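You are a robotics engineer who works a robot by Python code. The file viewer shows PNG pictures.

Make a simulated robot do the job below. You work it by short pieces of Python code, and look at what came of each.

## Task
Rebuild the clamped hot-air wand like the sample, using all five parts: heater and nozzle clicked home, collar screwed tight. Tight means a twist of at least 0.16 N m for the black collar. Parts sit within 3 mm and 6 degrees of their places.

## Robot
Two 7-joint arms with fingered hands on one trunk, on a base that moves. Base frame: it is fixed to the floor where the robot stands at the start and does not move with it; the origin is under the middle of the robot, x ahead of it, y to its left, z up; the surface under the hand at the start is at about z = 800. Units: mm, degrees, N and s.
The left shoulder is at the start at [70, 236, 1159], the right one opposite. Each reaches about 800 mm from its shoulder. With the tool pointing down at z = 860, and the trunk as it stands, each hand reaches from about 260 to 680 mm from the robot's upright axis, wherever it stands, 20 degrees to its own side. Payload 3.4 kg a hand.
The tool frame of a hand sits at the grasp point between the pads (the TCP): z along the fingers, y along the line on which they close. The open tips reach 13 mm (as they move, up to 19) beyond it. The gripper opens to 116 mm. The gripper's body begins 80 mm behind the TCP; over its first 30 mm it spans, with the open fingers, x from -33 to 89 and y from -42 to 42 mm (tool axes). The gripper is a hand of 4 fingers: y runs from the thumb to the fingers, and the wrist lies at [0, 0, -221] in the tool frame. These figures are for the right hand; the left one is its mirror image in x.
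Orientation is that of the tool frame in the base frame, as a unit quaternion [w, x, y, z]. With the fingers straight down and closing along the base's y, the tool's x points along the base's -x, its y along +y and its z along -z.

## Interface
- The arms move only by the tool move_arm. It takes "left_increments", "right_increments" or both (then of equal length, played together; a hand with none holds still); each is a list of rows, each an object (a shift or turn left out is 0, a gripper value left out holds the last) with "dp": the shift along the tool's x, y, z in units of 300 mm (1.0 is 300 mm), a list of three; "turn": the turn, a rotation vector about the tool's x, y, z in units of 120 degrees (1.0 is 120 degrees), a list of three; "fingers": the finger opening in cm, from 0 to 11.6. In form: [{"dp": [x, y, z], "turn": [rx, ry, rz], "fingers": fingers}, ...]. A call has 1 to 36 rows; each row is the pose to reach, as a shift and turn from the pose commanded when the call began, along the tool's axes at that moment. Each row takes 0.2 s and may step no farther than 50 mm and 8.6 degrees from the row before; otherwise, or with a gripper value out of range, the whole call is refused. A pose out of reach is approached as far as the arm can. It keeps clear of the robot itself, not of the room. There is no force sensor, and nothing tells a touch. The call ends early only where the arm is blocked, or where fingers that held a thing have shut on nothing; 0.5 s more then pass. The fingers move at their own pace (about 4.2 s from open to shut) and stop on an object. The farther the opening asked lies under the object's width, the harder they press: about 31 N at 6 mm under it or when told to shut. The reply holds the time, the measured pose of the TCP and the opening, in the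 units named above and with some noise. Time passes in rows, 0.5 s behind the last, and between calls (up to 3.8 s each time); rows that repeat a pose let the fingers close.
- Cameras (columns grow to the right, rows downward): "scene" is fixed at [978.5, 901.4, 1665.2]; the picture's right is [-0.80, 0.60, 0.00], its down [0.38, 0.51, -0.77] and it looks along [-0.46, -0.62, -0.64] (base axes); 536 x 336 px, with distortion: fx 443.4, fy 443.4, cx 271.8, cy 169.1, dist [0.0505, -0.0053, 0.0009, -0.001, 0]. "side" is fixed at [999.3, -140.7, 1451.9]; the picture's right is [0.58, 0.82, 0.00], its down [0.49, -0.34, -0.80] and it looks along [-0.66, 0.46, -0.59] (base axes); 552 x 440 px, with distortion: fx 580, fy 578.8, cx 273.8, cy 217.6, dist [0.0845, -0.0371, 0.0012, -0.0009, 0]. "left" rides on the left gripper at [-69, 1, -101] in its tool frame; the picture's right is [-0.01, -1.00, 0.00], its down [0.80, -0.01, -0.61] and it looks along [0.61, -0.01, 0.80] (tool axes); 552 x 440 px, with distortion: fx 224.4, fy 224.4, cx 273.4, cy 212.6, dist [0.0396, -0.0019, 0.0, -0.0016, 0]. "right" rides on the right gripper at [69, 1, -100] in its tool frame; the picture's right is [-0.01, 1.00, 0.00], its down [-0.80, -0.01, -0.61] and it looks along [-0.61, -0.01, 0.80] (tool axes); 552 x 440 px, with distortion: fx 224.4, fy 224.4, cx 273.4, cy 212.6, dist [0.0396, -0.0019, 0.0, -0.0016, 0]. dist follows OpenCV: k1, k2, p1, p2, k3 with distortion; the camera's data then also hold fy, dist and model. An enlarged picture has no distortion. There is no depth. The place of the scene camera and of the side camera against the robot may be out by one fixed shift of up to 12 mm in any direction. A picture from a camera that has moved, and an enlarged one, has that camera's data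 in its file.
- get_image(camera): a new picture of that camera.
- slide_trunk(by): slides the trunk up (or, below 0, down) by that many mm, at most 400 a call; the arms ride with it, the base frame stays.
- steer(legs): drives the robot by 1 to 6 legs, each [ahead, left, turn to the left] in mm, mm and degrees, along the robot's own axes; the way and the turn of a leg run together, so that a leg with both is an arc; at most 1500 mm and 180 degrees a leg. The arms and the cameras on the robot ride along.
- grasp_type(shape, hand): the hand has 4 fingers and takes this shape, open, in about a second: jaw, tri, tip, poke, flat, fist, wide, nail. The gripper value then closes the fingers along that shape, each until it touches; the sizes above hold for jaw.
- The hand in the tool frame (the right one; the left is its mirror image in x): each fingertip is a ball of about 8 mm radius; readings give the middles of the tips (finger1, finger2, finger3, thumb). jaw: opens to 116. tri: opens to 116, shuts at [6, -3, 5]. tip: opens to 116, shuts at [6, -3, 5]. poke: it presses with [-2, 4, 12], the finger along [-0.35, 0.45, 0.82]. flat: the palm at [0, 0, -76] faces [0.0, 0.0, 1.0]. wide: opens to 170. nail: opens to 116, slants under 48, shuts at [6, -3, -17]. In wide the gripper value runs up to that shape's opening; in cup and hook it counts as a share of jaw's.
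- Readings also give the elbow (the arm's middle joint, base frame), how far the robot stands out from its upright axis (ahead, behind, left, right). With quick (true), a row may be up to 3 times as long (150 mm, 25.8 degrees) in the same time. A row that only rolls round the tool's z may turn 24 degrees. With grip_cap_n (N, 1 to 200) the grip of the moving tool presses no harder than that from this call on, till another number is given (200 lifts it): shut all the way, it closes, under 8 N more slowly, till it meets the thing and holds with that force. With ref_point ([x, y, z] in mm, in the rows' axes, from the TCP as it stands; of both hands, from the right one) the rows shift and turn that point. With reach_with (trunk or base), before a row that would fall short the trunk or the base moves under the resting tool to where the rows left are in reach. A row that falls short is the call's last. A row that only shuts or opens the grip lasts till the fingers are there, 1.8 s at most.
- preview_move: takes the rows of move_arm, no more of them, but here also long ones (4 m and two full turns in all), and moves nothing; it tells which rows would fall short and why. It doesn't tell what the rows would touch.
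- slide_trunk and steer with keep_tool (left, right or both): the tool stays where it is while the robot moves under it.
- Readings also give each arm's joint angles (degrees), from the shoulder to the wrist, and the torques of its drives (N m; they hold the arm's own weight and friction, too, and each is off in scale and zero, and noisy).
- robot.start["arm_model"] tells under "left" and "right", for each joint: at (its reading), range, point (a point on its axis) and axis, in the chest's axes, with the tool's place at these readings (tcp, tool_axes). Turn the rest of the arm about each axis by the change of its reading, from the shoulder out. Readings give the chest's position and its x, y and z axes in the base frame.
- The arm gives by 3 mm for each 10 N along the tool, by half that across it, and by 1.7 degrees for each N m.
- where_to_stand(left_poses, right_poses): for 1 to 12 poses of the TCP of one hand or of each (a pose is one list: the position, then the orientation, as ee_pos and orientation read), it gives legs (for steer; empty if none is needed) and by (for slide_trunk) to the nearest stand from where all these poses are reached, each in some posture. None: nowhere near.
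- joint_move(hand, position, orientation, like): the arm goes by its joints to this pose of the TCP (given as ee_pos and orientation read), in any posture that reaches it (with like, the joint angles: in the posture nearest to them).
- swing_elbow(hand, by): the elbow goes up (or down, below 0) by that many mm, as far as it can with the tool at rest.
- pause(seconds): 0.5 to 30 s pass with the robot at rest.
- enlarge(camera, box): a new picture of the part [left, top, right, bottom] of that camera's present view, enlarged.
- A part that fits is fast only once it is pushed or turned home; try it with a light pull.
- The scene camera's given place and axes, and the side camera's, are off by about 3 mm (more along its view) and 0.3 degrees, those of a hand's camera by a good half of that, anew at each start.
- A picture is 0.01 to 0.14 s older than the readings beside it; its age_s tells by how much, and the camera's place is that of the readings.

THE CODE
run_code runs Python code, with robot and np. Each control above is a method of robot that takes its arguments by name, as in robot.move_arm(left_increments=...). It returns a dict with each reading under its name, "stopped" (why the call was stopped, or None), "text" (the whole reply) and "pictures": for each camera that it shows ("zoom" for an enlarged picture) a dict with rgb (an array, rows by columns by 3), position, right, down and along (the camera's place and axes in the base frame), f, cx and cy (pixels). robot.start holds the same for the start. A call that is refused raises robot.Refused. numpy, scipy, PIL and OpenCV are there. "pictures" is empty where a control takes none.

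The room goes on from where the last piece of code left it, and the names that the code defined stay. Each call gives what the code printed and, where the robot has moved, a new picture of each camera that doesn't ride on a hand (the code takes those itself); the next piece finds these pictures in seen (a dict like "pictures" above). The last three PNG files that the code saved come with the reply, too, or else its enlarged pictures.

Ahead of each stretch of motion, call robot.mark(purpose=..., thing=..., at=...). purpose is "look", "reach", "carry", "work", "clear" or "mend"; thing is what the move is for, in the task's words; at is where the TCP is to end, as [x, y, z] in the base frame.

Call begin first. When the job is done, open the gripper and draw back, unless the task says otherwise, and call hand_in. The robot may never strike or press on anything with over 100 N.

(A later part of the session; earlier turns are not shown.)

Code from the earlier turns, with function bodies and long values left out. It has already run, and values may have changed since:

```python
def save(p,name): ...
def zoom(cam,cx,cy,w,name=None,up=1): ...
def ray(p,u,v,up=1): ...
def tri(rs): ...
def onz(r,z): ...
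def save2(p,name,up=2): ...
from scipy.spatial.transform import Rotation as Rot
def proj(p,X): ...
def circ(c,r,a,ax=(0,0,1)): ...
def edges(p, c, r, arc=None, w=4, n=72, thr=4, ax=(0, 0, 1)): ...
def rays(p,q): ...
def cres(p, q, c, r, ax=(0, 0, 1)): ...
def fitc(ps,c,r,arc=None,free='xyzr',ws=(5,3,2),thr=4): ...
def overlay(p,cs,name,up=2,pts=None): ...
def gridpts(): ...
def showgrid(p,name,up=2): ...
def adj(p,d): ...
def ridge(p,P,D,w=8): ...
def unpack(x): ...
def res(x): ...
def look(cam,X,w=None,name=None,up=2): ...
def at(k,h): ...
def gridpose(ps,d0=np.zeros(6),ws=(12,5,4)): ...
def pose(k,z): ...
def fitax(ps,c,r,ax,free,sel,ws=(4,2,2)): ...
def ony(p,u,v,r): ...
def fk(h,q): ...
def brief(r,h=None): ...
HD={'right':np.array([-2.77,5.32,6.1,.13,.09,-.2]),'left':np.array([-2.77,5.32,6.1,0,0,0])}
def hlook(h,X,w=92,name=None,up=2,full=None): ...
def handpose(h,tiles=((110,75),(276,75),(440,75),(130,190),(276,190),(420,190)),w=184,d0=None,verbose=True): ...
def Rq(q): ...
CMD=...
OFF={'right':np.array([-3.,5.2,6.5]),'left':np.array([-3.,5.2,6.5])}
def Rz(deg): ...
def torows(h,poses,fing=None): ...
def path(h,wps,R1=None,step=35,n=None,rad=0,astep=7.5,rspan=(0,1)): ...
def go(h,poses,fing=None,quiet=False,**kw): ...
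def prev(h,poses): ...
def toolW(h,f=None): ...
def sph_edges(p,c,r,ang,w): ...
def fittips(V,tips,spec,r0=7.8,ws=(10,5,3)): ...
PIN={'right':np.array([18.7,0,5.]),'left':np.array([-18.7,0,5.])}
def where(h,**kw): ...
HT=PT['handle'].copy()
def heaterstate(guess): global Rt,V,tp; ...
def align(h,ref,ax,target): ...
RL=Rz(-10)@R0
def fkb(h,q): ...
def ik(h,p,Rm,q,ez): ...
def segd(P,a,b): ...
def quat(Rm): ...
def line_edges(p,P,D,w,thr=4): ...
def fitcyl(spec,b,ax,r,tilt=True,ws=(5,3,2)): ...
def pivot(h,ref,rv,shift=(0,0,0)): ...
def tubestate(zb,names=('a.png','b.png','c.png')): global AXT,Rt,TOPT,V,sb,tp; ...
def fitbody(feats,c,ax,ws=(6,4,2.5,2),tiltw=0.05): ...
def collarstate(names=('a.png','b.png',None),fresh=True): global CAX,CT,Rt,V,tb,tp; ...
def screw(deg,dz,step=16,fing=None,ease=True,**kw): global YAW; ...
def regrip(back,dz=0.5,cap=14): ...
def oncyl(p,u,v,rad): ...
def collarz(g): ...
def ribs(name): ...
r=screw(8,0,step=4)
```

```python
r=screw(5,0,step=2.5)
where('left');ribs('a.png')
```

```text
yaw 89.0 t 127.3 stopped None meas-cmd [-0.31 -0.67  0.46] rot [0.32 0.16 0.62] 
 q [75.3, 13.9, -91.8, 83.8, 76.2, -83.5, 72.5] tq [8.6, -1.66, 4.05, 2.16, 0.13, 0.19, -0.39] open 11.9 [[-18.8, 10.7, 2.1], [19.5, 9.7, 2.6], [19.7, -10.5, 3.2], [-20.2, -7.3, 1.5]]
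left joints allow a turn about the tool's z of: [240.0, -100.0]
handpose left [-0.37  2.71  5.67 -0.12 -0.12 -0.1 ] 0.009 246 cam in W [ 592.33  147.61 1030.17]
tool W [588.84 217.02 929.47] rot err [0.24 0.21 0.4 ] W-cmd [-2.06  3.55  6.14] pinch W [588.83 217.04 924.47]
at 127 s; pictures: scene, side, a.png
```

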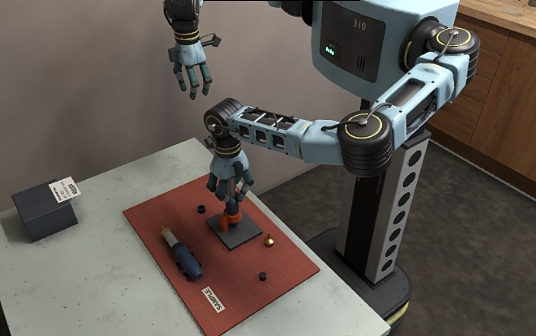

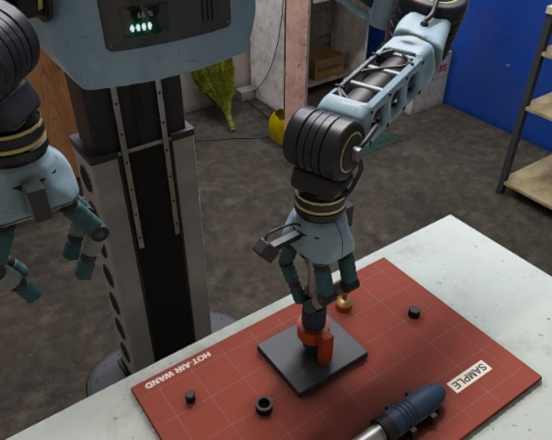

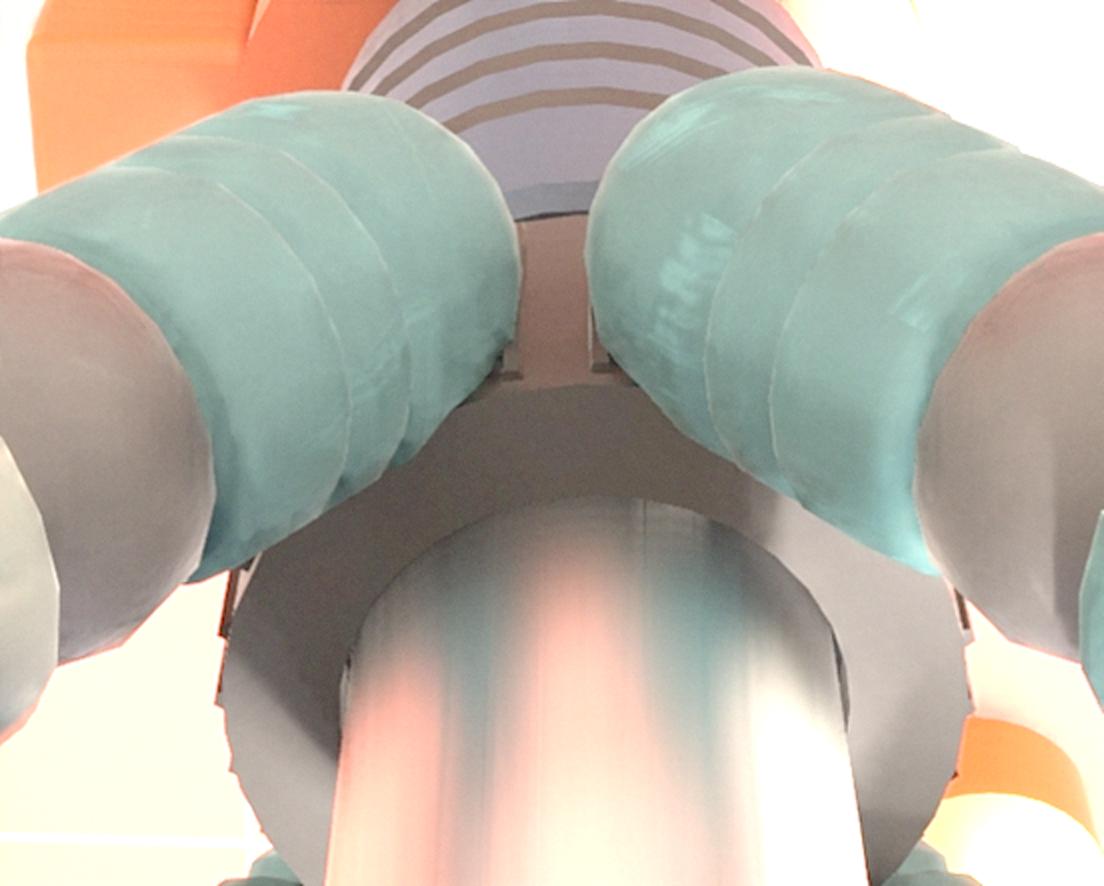

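```python
p0,R1=CMD['left']
robot.mark(purpose='clear',thing='black collar',at=(p0+[0,0,95]).tolist())
r=go('left',[(p0,R1)],30,quiet=True)
OFF['left']=np.array([-1.2,3.7,5.7])
PIN['left']=np.array([-18.6,0.2,5.]);gW=at('noz',26.5);tgt=gW-RL@PIN['left']-OFF['left']
ps=path('left',[p0+[0,0,118],np.r_[tgt[:2],p0[2]+110],tgt],RL,n=24,rad=[35,50],rspan=(.08,.92))
print(max(np.degrees(Rot.from_matrix(ps[i][1].T@ps[i+1][1]).magnitude()) for i in range(len(ps)-1)))
t=robot.preview_move(left_increments=torows('left',ps))['text'];print(t)
if t.startswith('every') and r['left_opening']>26:
    robot.mark(purpose='reach',thing='nozzle',at=tgt.tolist())
    r=go('left',ps,[30]*11+[22]*13)
    tp,Rt=where('left');print('err',tp+Rt@PIN['left']-gW)
    hlook('left',gW,160,'a.png');look('side',gW,92,'b.png');pp=look('side',HT+[0,0,25],92,'c.png');pc=look('scene',HT+[0,0,30],90)
```

```text
cmd [590.91 213.47 923.34] meas-cmd [-0.51 -0.47  0.96] rot [0.24 0.25 0.05] stopped None
5.8643697641093535
every row is in reach
left fingertips at the last pose, as now bent (base frame): [[552.0, 330.0, 834.0], [515.0, 337.0, 834.0], [507.0, 291.0, 834.0], [543.0, 284.0, 834.0]]
t 133.7 stopped None
left [528.7, 311.0, 841.1] [0.0, 0.087, 0.996, 0.001] open 20.2 jaw 
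  tips [[-18.8, 18.8, 5.7], [19.2, 19.2, 4.9], [18.6, -18.8, 5.3], [-18.3, -19.0, 5.1]] 
  q [61.9, 34.8, -93.3, 103.0, 62.4, -77.0, 152.2] tq [6.91, 0.69, 3.86, 3.27, -0.09, 0.08, 0.05] elbow [409.6, 578.9, 1145.5]
base [130.2, 213.0, -0.1] chest [133.3, 211.8, 1258.6]
cmd [529.8  310.75 839.38] meas-cmd [-1.1   0.25  1.72] rot [ 0.11 -0.01  0.02] stopped None
handpose left [-0.37  3.45  6.32  0.19 -0.08 -0.36] 0.006 69 cam in W [595.73 303.95 947.42]
tool W [527.8  315.11 846.28] rot err [ 0.11 -0.14 -0.33] W-cmd [-2.    4.36  6.9 ] pinch W [546.14 311.98 841.31]
err [-0.8   0.56  1.23]
at 134 s; pictures: scene, side, a.png, b.png, c.png
```

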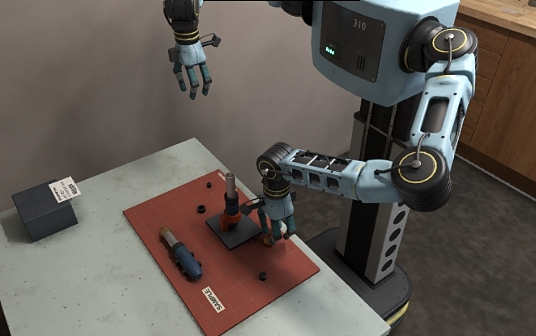

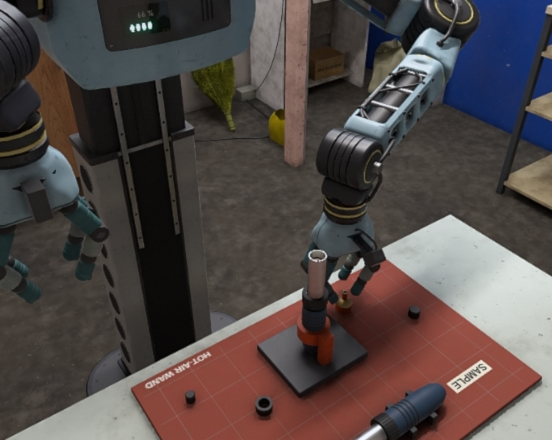

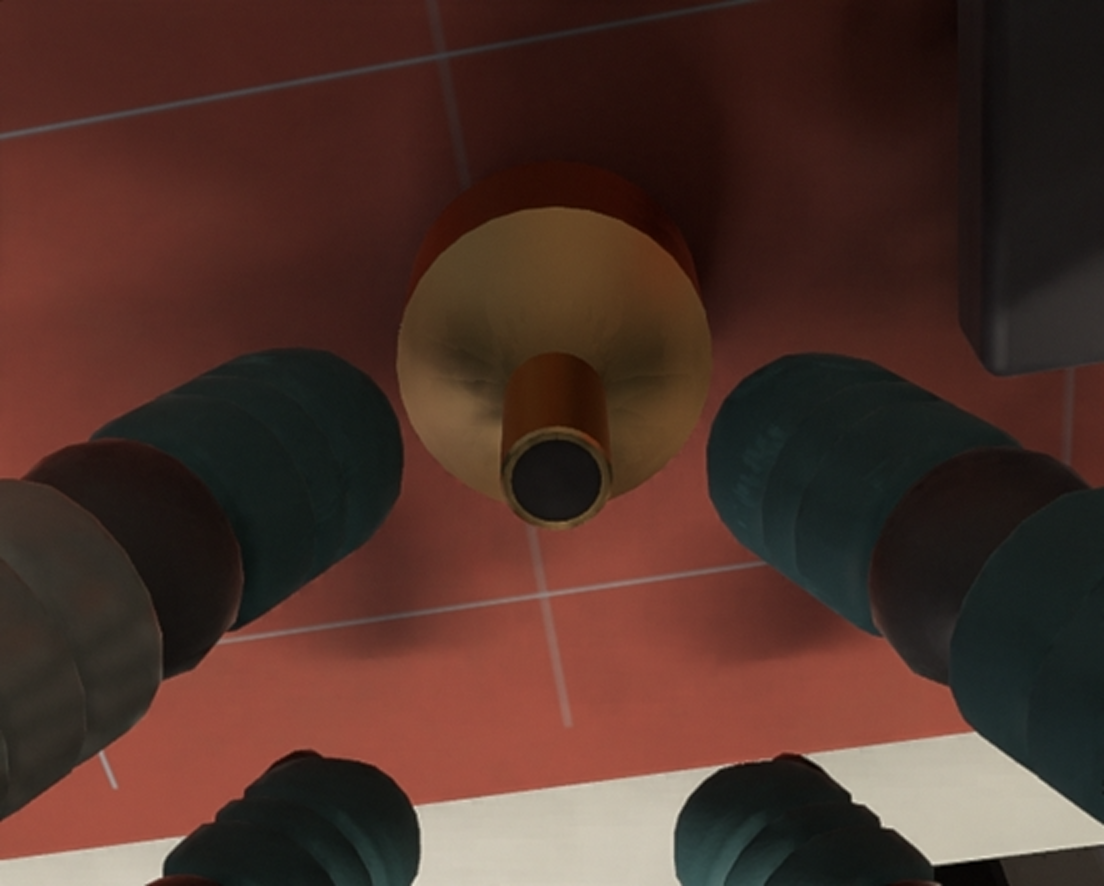

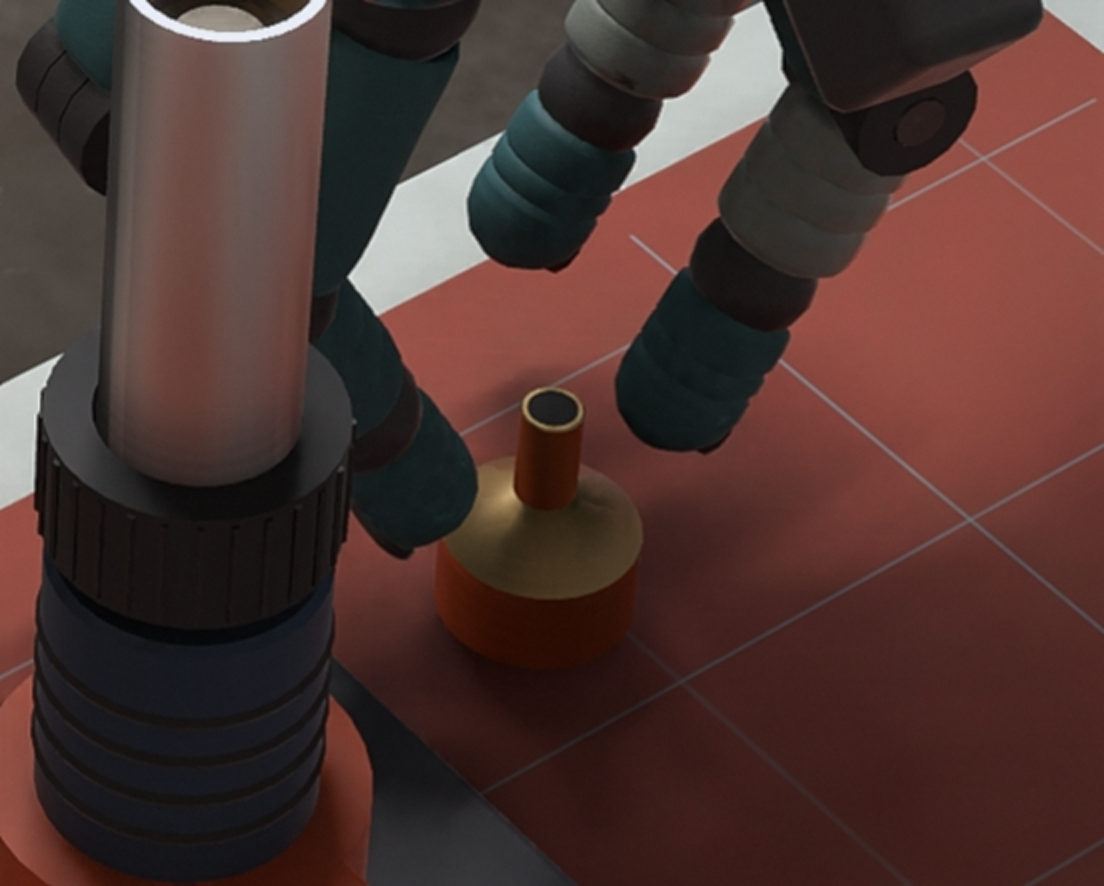

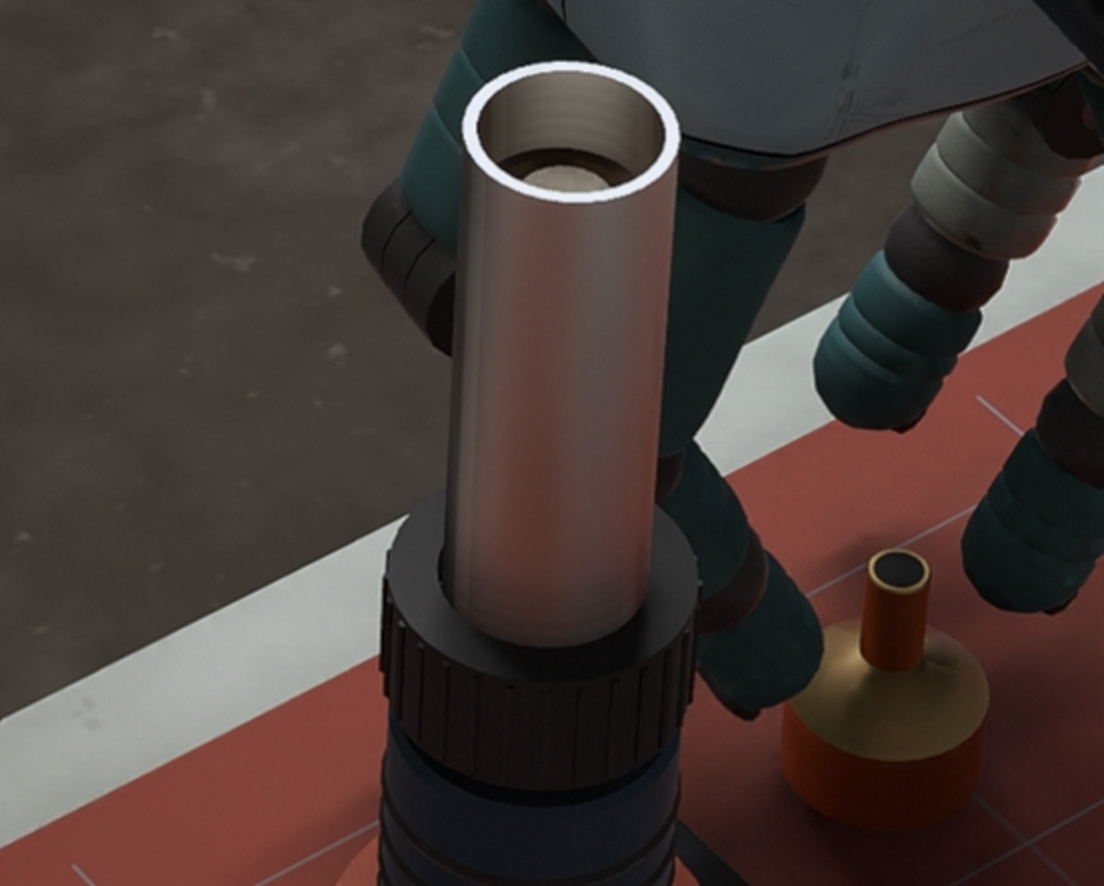

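```python
TT,ta,rr,e=fitcyl([(pp,-55,-3),(pc,-55,-3)],HT+[0,0,68],np.array([0,0,1.]),11);print('tube top',TT-HT,np.degrees(ta[:2]),rr,e, fitc([pp],TT,11,free='z',ws=(2,2))[0][2]-HT[2])
print('collar',fitc([pp,pc],HT+[0,0,6.1],16.6,(-120,120),free='xyz',ws=(2,2))[0][:3]-HT)
collar_ref=pp
p1=CMD['left'][0]+[.75,-.25,-1.4]
r=go('left',[(p1,RL)]*2,[17,0],grip_cap_n=12)
tp,Rt=where('left');print('err',tp+Rt@PIN['left']-gW)
ph=hlook('left',gW,160,'a.png');pp=look('side',gW,92,'b.png')
nb,na,e=fitbody([(ph,33,3.9,None),(ph,12.5,12.8,(-90,90)),(pp,33,3.9,None),(pp,12.5,12.8,(-40,90)),(pp,0,12.8,(-60,60))],at('noz',.5),np.array([0,0,1.]),ws=(10,6,4,2));print(nb-at('noz',0),np.degrees(na[:2]),e)
```

```text
tube top [-0.15  0.32 68.  ] [-0.06 -0.02] 11.021977327823885 0.030283238179873884 67.94561521710841
collar [-0.2   0.05  6.14]
t 136.0 stopped None
left [528.1, 310.9, 838.8] [0.001, 0.087, 0.996, 0.001] open 0.6 jaw 
  tips [[-18.3, 11.1, 4.6], [19.2, 5.7, 4.5], [18.8, -6.3, 3.7], [-17.5, -8.8, 4.7]] 
  q [61.7, 34.5, -93.4, 102.5, 62.2, -76.8, 152.1] tq [6.88, -0.11, 3.67, 2.59, -0.07, 0.06, -0.01] elbow [411.1, 581.3, 1142.9]
base [130.2, 213.0, -0.1] chest [133.2, 211.9, 1258.6]
cmd [530.55 310.5  837.98] meas-cmd [-2.45  0.4   0.82] rot [ 0.1  -0.12  0.02] stopped None
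numpy/_core/fromnumeric.py:3860: RuntimeWarning: Mean of empty slice.
  return _methods._mean(a, axis=axis, dtype=dtype,
numpy/_core/_methods.py:144: RuntimeWarning: invalid value encountered in scalar divide
  ret = ret.dtype.type(ret / rcount)
handpose left [ -77.25  117.59 -126.22    2.68   -1.71   -1.73] nan 0 cam in W [519.15 416.49 813.58]
tool W [454.38 433.61 711.2 ] rot err [ 2.54 -1.72 -1.75] W-cmd [ -76.16  123.1  -126.78] pinch W [472.78 430.23 706.61]
err [ -74.16  118.81 -133.47]
[-16.96  19.36 -28.47] [-6.93  3.93] [(0, None), (0, None), (67, 0.21), (14, 0.8), (16, 0.31)]
at 136 s; pictures: scene, side, a.png, b.png
```

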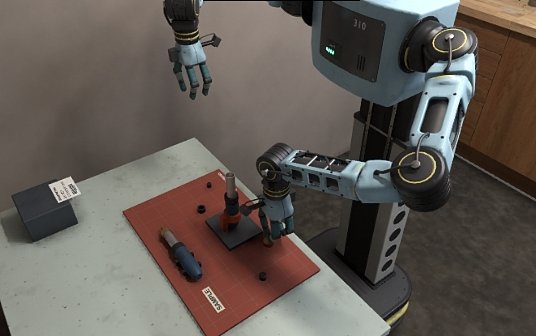

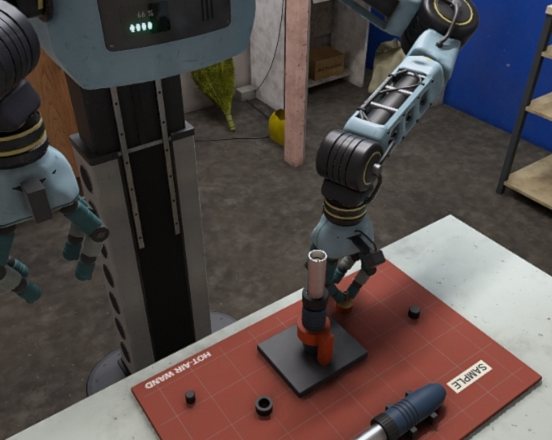

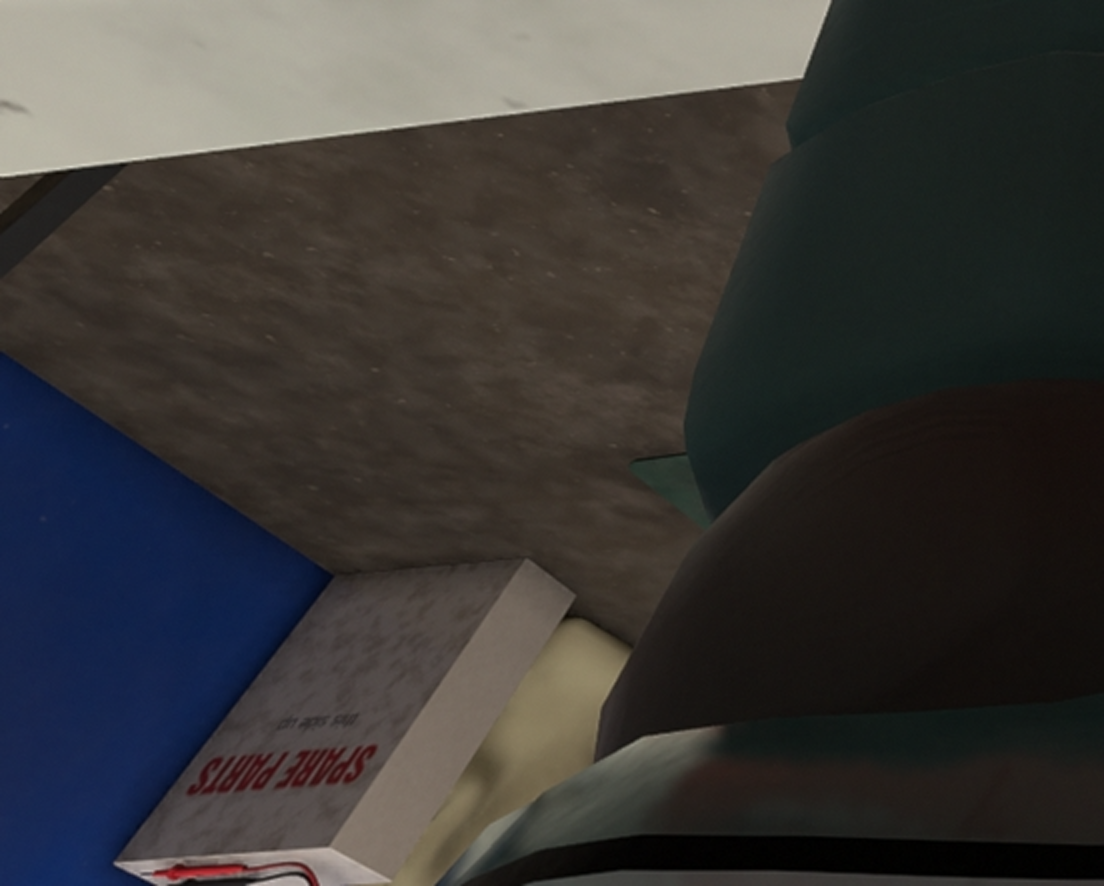

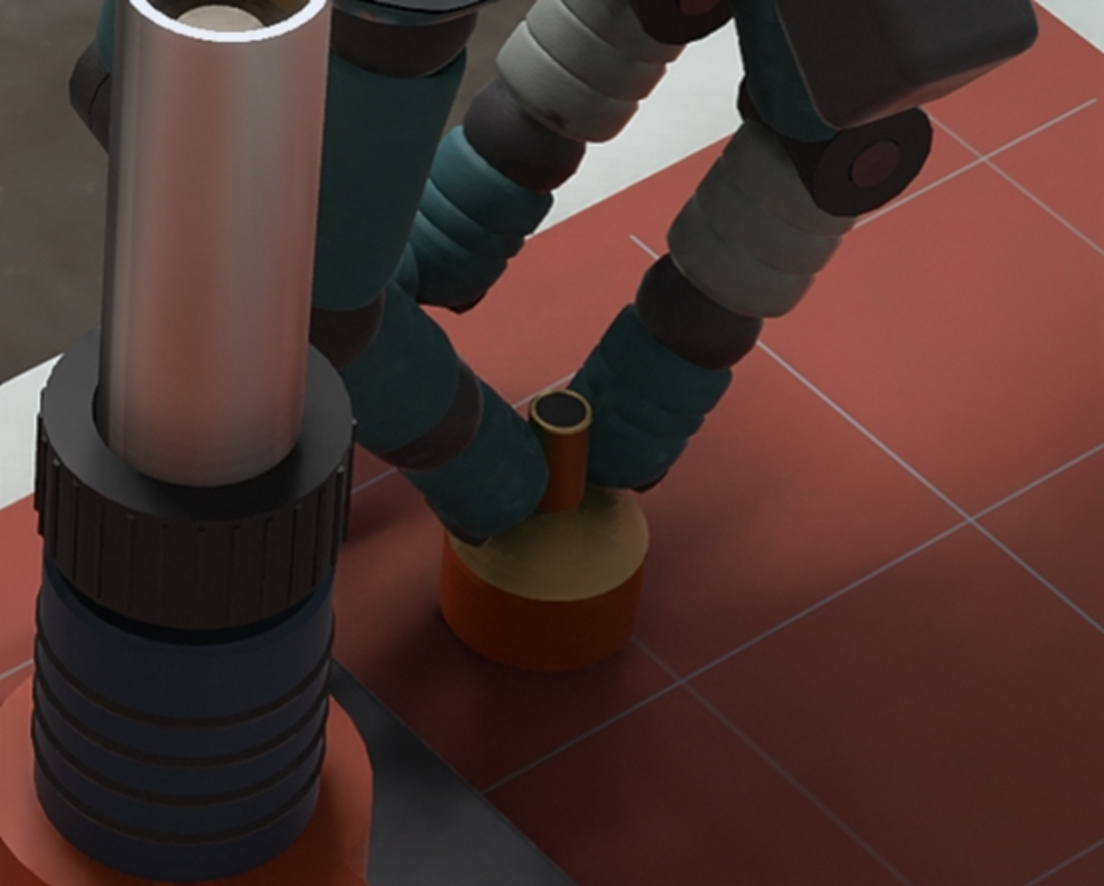

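```python
HD['left']=np.array([-1.3,4.5,6,.08,-.05,-.24]);OFF['left']=np.array([-1.0,3.55,6.0])
R1=Rot.from_euler('x',5,degrees=True).as_matrix()@RL
NB=np.array([-18.7,.5,31.5]);NA=np.array([0,0,-1.])
tgt=TT+[0,-1.3,7]-R1@NB-OFF['left'];p0=CMD['left'][0]
ps=path('left',[np.r_[p0[:2],tgt[2]+22],tgt+[0,0,22],tgt],R1,n=18,rad=[70,25],rspan=(.3,.9))
t=robot.preview_move(left_increments=torows('left',ps))['text'];print(t)
if t.startswith('every'):
    robot.mark(purpose='carry',thing='nozzle',at=(tgt-[0,0,18]).tolist())
    r=go('left',ps)
    tp,Rt=where('left');c=tp+Rt@NB
    V={'hand':hlook('left',c+[0,0,14],130,'a.png'),'side':look('side',c+[0,0,5],92,'b.png'),'scene':look('scene',c+[0,0,5],90,'c.png')}
```

```text
every row is in reach
left fingertips at the last pose, as now bent (base frame): [[591.0, 220.0, 1022.0], [553.0, 221.0, 1023.0], [551.0, 210.0, 1022.0], [587.0, 200.0, 1020.0]]
t 140.0 stopped None
left [570.5, 212.1, 1025.2] [-0.004, 0.086, 0.995, 0.043] open 0.1 jaw 
  tips [[-19.2, 10.2, 4.2], [19.2, 5.7, 4.5], [18.8, -6.3, 3.7], [-17.5, -8.8, 4.7]] 
  q [82.1, 12.6, -83.3, 90.2, 81.1, -99.6, 156.7] tq [8.4, -0.76, 4.24, 1.01, -0.09, 0.03, 0.06] elbow [473.7, 479.1, 1224.2]
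base [130.2, 213.0, -0.1] chest [132.8, 212.2, 1259.0]
cmd [ 571.25  212.09 1026.22] meas-cmd [-0.75  0.01 -1.02] rot [-0.05  0.02  0.12] stopped None
handpose left [-1.77  5.39  6.82  0.11 -0.03 -0.18] 0.019 1196 cam in W [ 637.73  196.09 1131.12]
tool W [ 569.45  215.39 1031.44] rot err [-0.18  0.07 -0.23] W-cmd [-1.8   3.3   5.22] pinch W [ 587.79  212.72 1026.18]
at 140 s; pictures: scene, side, a.png, b.png, c.png
```

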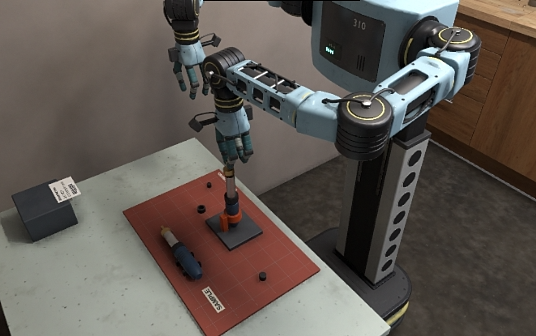

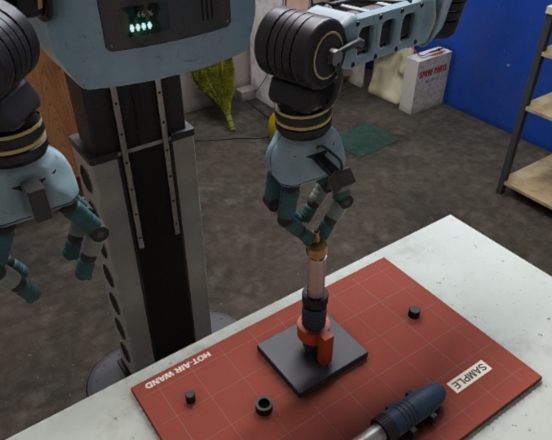

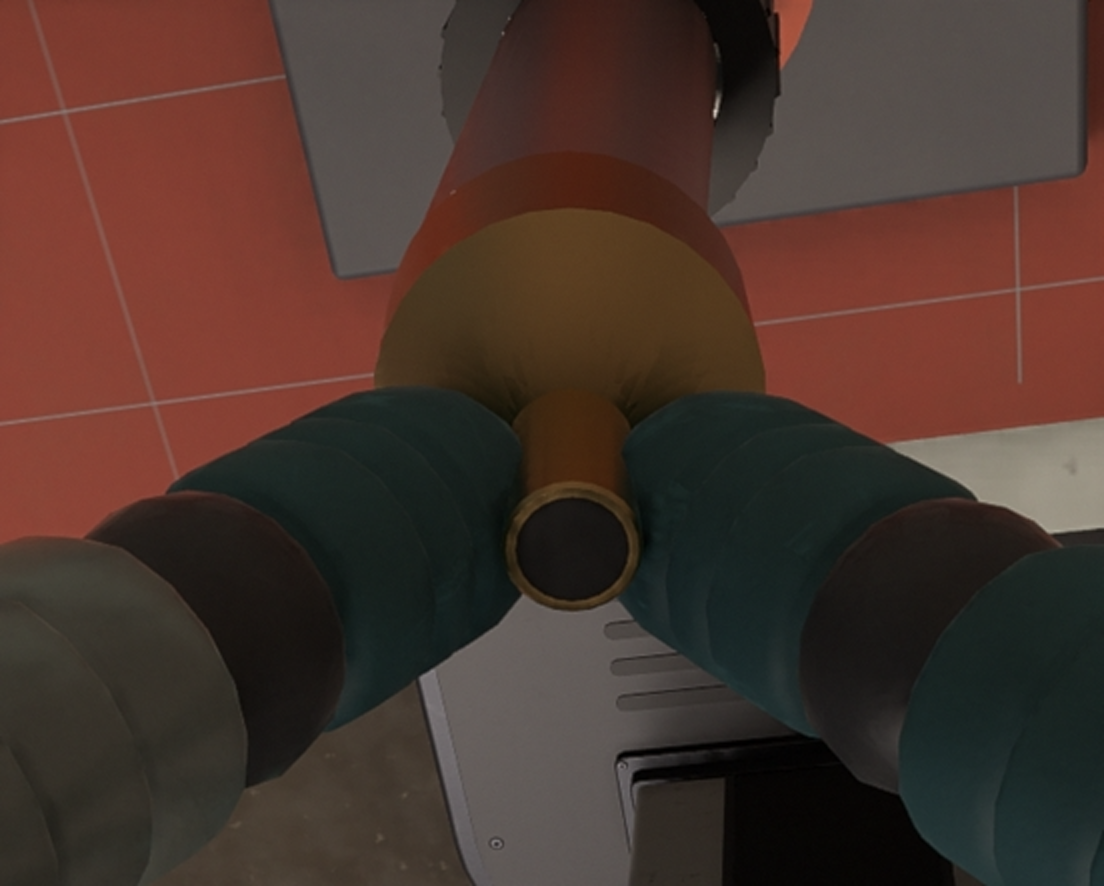

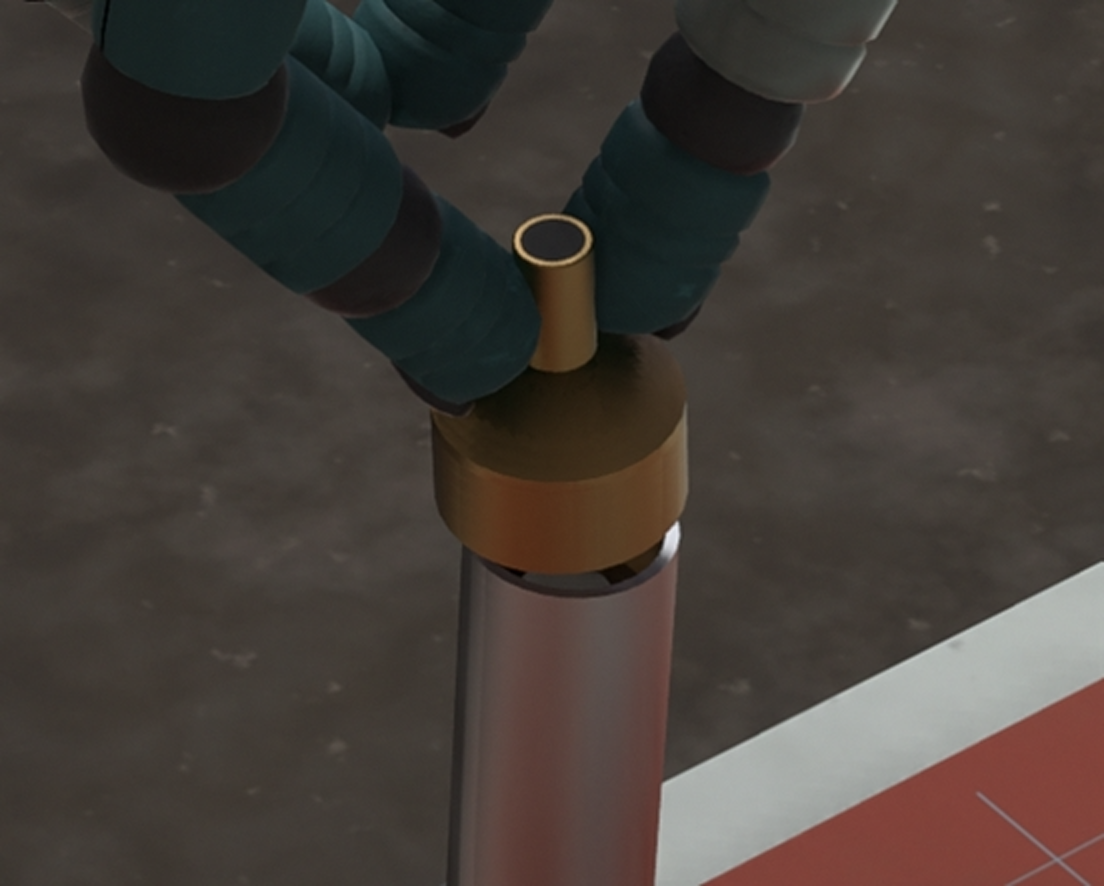

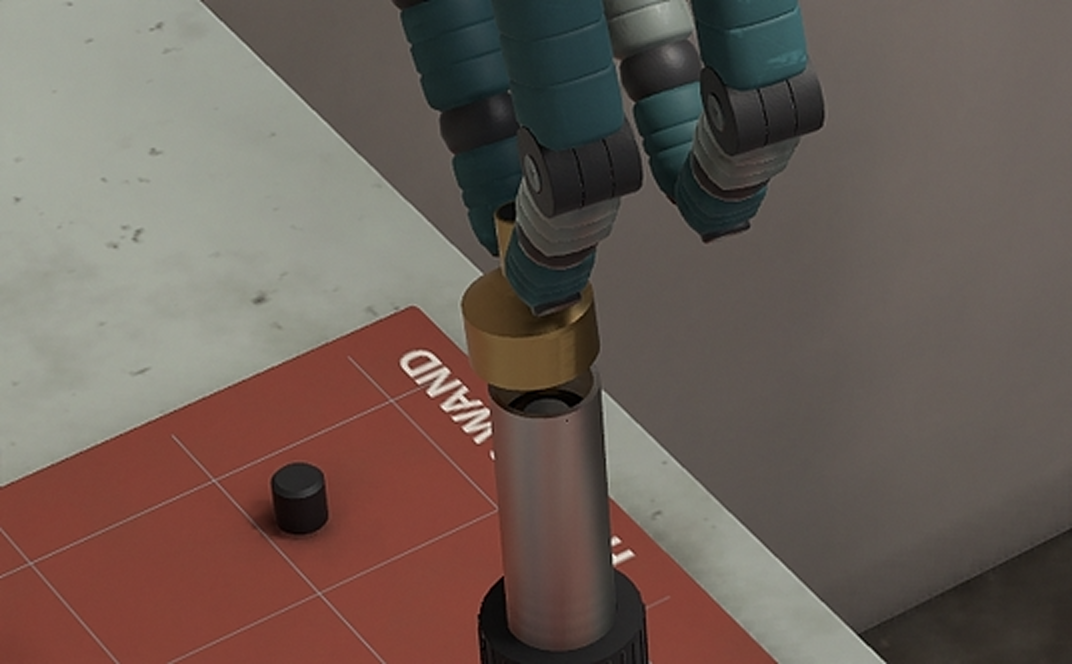

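```python
t0=tri([ray(V['hand'],572,546,2),ray(V['side'],553,240,2)]);print(t0)
NB=Rt.T@(t0[0]-tp)-33*NA
def nozstate(names=(None,'b.png',None),fresh=True,guess=None):
    global V,tp,Rt,NB,NA
    if fresh: tp,Rt=where('left')
    c=tp+Rt@NB;a=Rt@NA
    if guess is not None: c,a=guess
    V={'hand':hlook('left',c+[0,0,14],130),'side':look('side',c+[0,0,5],92),'scene':look('scene',c+[0,0,5],90)}
    fe=[(V['hand'],12.6,12.8,(-80,80)),(V['hand'],0,12.8,(-50,50)),(V['side'],12.6,12.8,(-50,100)),(V['side'],0,12.8,(-80,80)),(V['side'],19.2,3.9,(-40,70)),(V['scene'],0,12.8,(-80,80)),(V['scene'],12.6,12.8,(-120,30))]
    c,a,e=fitbody(fe,c,a,ws=(10,6,3))
    c,a,e=fitbody(fe+[(V['hand'],33,3.15,None),(V['side'],33,3.15,None)],c,a,ws=(3,2,2));NB=Rt.T@(c-tp);NA=Rt.T@a
    print('nozzle in tool',NB,'top',NB+33*NA,e,'\n tilt',np.degrees(a[:2]),'mouth-tube',c-TT)
    for k,nm in zip(V,names):
        if nm: overlay(V[k],[(c,12.8,a),(c+12.6*a,12.8,a),(c+33*a,3.9,a),(TT,11)],nm)
    return c,a
c,a=nozstate(fresh=False)
```

```text
(array([ 589.69,  211.78, 1033.46]), [0.11, 0.11])
nozzle in tool [-20.11   0.43  30.86] top [-20.29   0.27  -2.14] [(29, 0.34), (20, 0.22), (28, 0.16), (32, 0.18), (22, 0.22), (30, 0.27), (29, 0.24), (72, 0.38), (72, 0.35)] 
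 tilt [ 0.29 -5.14] mouth-tube [ 0.55 -2.09  6.81]
at 140 s; pictures: b.png
```

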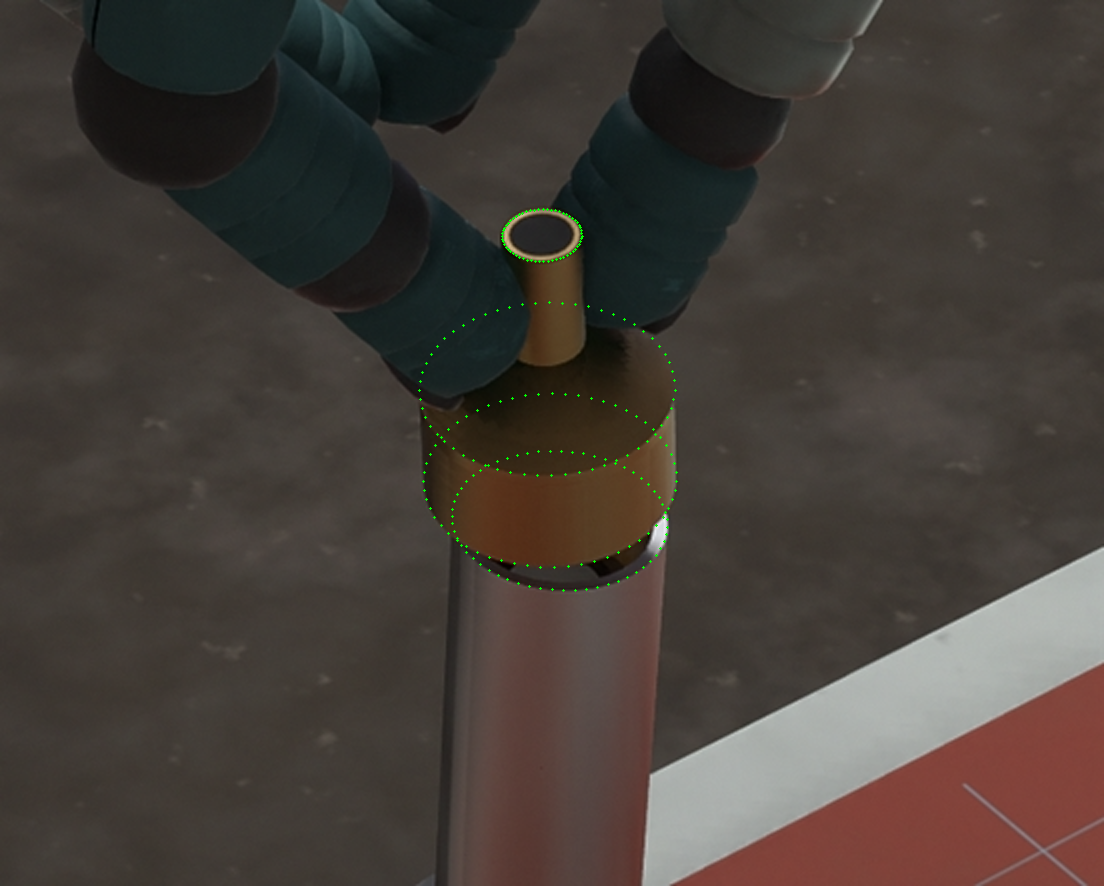

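```python
p0,R1=CMD['left']
r=go('left',path('left',[p0+[-.65,1.1,-6.9]],R1,n=4),quiet=True)
c,a=nozstate()
```

```text
cmd [ 570.6   213.19 1019.32] meas-cmd [ 0.1  -0.79 -0.02] rot [-0.05  0.02  0.12] stopped None
handpose left [-2.21  4.38  7.06  0.13  0.   -0.35] 0.019 1179 cam in W [ 637.39  197.18 1125.16]
tool W [ 569.17  216.44 1025.44] rot err [-0.21  0.03 -0.24] W-cmd [-1.43  3.25  6.11] pinch W [ 587.51  213.75 1020.19]
nozzle in tool [-20.14   0.54  30.8 ] top [-20.3    0.19  -2.19] [(30, 0.25), (19, 0.13), (28, 0.18), (32, 0.22), (22, 0.2), (27, 0.56), (27, 0.61), (72, 0.39), (72, 0.3)] 
 tilt [ 0.17 -5.43] mouth-tube [ 0.33 -0.98  0.88]
at 141 s; pictures: scene, side, b.png
```

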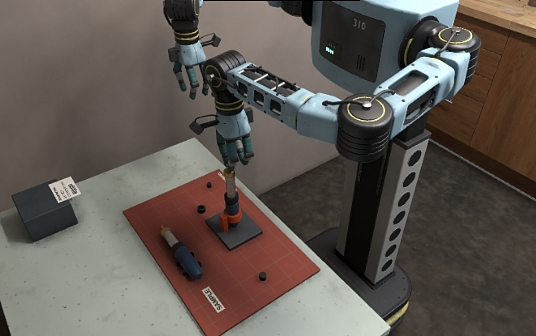

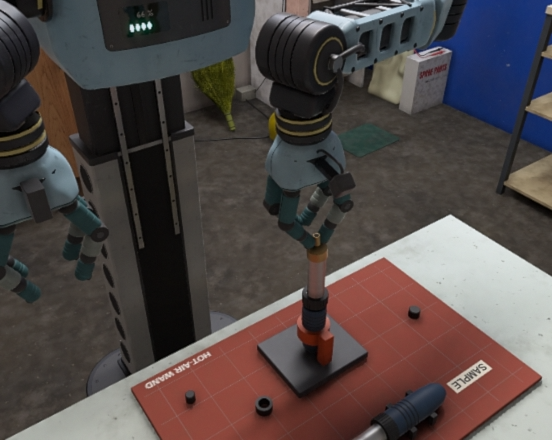

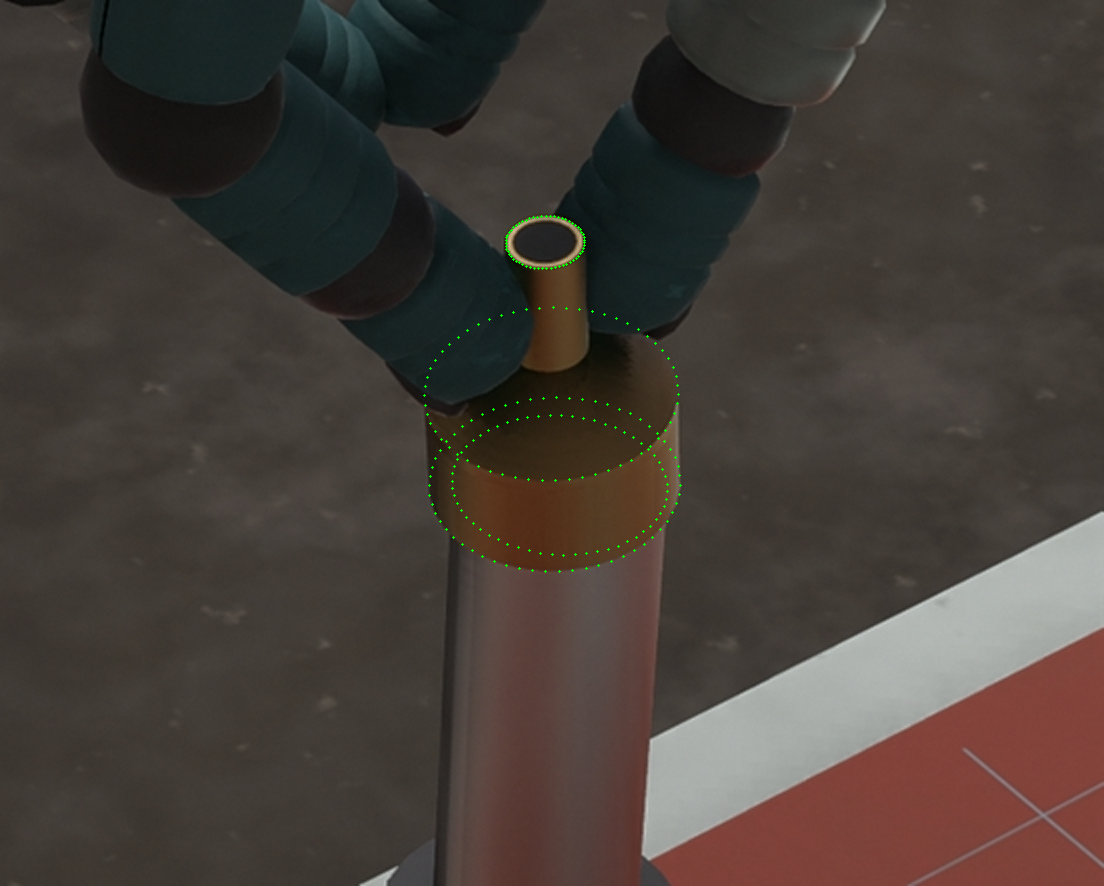

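```python
ps=[pivot('left',c,[an,0,0],s) for an,s in [(0,[-.35,0,-.6]),(0,[-.35,0,-1.0]),(0,[-.35,.6,-1.05]),(0,[-.35,1.2,-1.1]),(0,[-.35,1.8,-1.3]),(0,[-.35,1.9,-1.8]),(-.8,[-.35,1.7,-2.6]),(-1.8,[-.35,1.4,-3.5]),(-3,[-.35,1.1,-4.4])]]
r=go('left',ps,quiet=True)
c,a=nozstate()
```

```text
cmd [ 570.25  215.91 1014.86] meas-cmd [-0.25 -0.01  0.44] rot [0.07 0.05 0.02] stopped None
handpose left [-1.5   4.    7.1   0.28 -0.16 -0.24] 0.019 1078 cam in W [ 636.7  204.3 1121.9]
tool W [ 568.68  219.16 1021.29] rot err [ 0.22 -0.08 -0.32] W-cmd [-1.57  3.25  6.43] pinch W [ 587.03  216.22 1016.2 ]
nozzle in tool [-20.54   0.22  30.32] top [-20.24   0.24  -2.68] [(31, 0.25), (17, 0.11), (29, 0.16), (32, 0.18), (22, 0.27), (32, 0.51), (30, 0.56), (72, 0.34), (72, 0.35)] 
 tilt [-0.62 -2.1 ] mouth-tube [ 0.23 -0.06 -2.71]
at 143 s; pictures: scene, side, b.png
```

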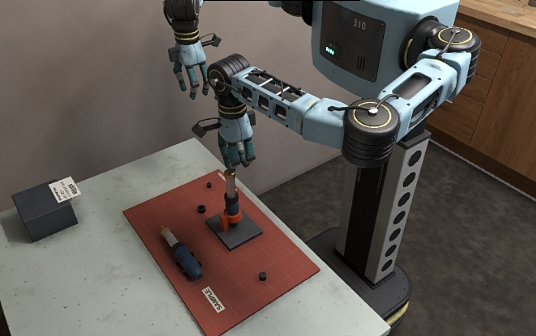

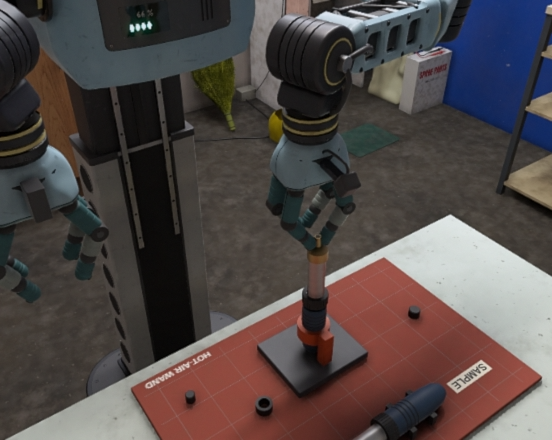

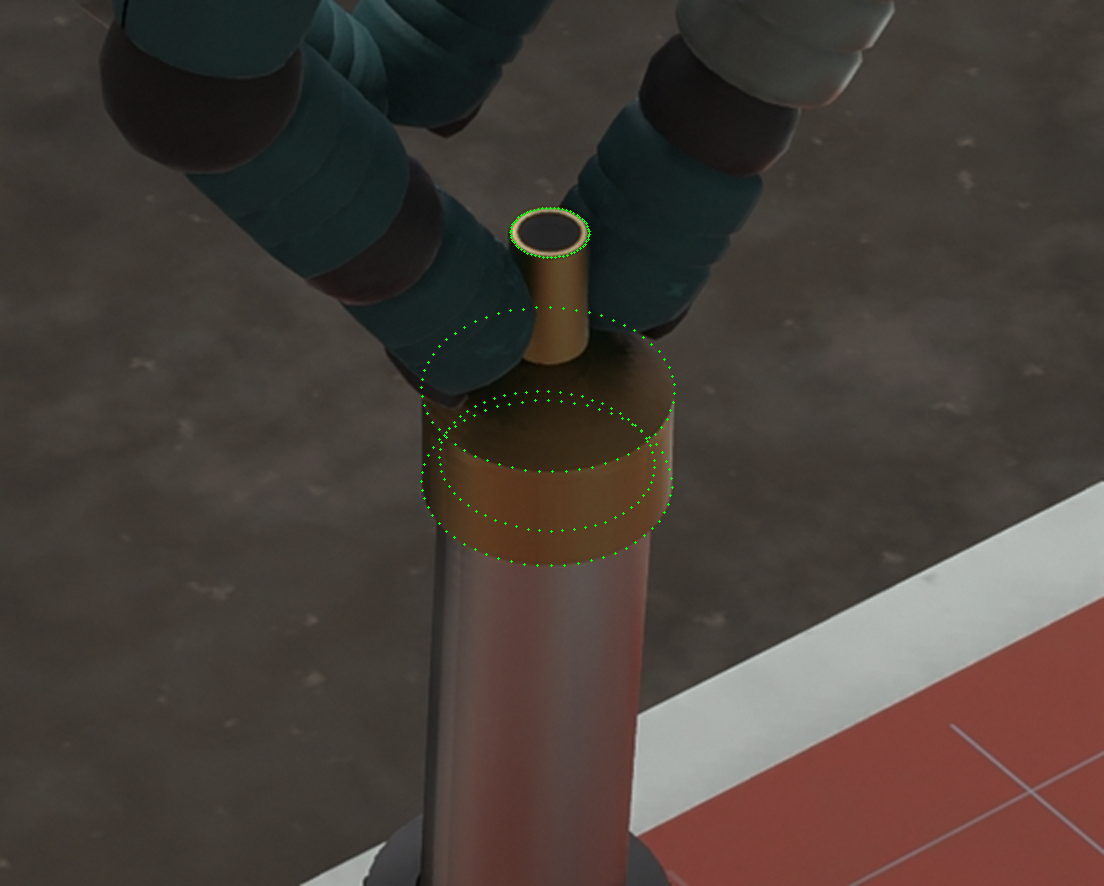

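```python
p1,R1=align('left',c,a,TT+[0,0,-3.5])
robot.mark(purpose='work',thing='nozzle',at=(p1-[0,0,8]).tolist())
ps=path('left',[p1],R1,n=2)+[(p1-[0,0,d],R1) for d in (1.5,3.5,5.5,7,8)]
r=go('left',ps,quiet=True);print(r['left_joint torques'])
c,a=nozstate()
```

```text
cmd [ 570.34  217.08 1006.18] meas-cmd [-0.34 -1.28  4.32] rot [-0.11 -0.37  0.03] stopped None
[5.92, 0.82, 2.21, 1.05, -0.05, -0.14, 0.03]
handpose left [-1.38  5.09  6.2   0.13 -0.05 -0.26] 0.018 1130 cam in W [ 637.22  209.99 1116.7 ]
tool W [ 568.66  220.5  1015.9 ] rot err [-0.13 -0.41 -0.26] W-cmd [-1.69  3.42  9.73] pinch W [ 586.98  217.36 1010.85]
nozzle in tool [-20.68   0.17  28.86] top [-20.6    0.75  -4.13] [(30, 0.25), (16, 0.16), (29, 0.11), (32, 0.13), (21, 0.28), (30, 0.22), (28, 0.27), (72, 0.37), (72, 0.3)] 
 tilt [0.25 1.24] mouth-tube [ 0.18 -0.07 -6.62]
at 145 s; pictures: scene, side, b.png
```

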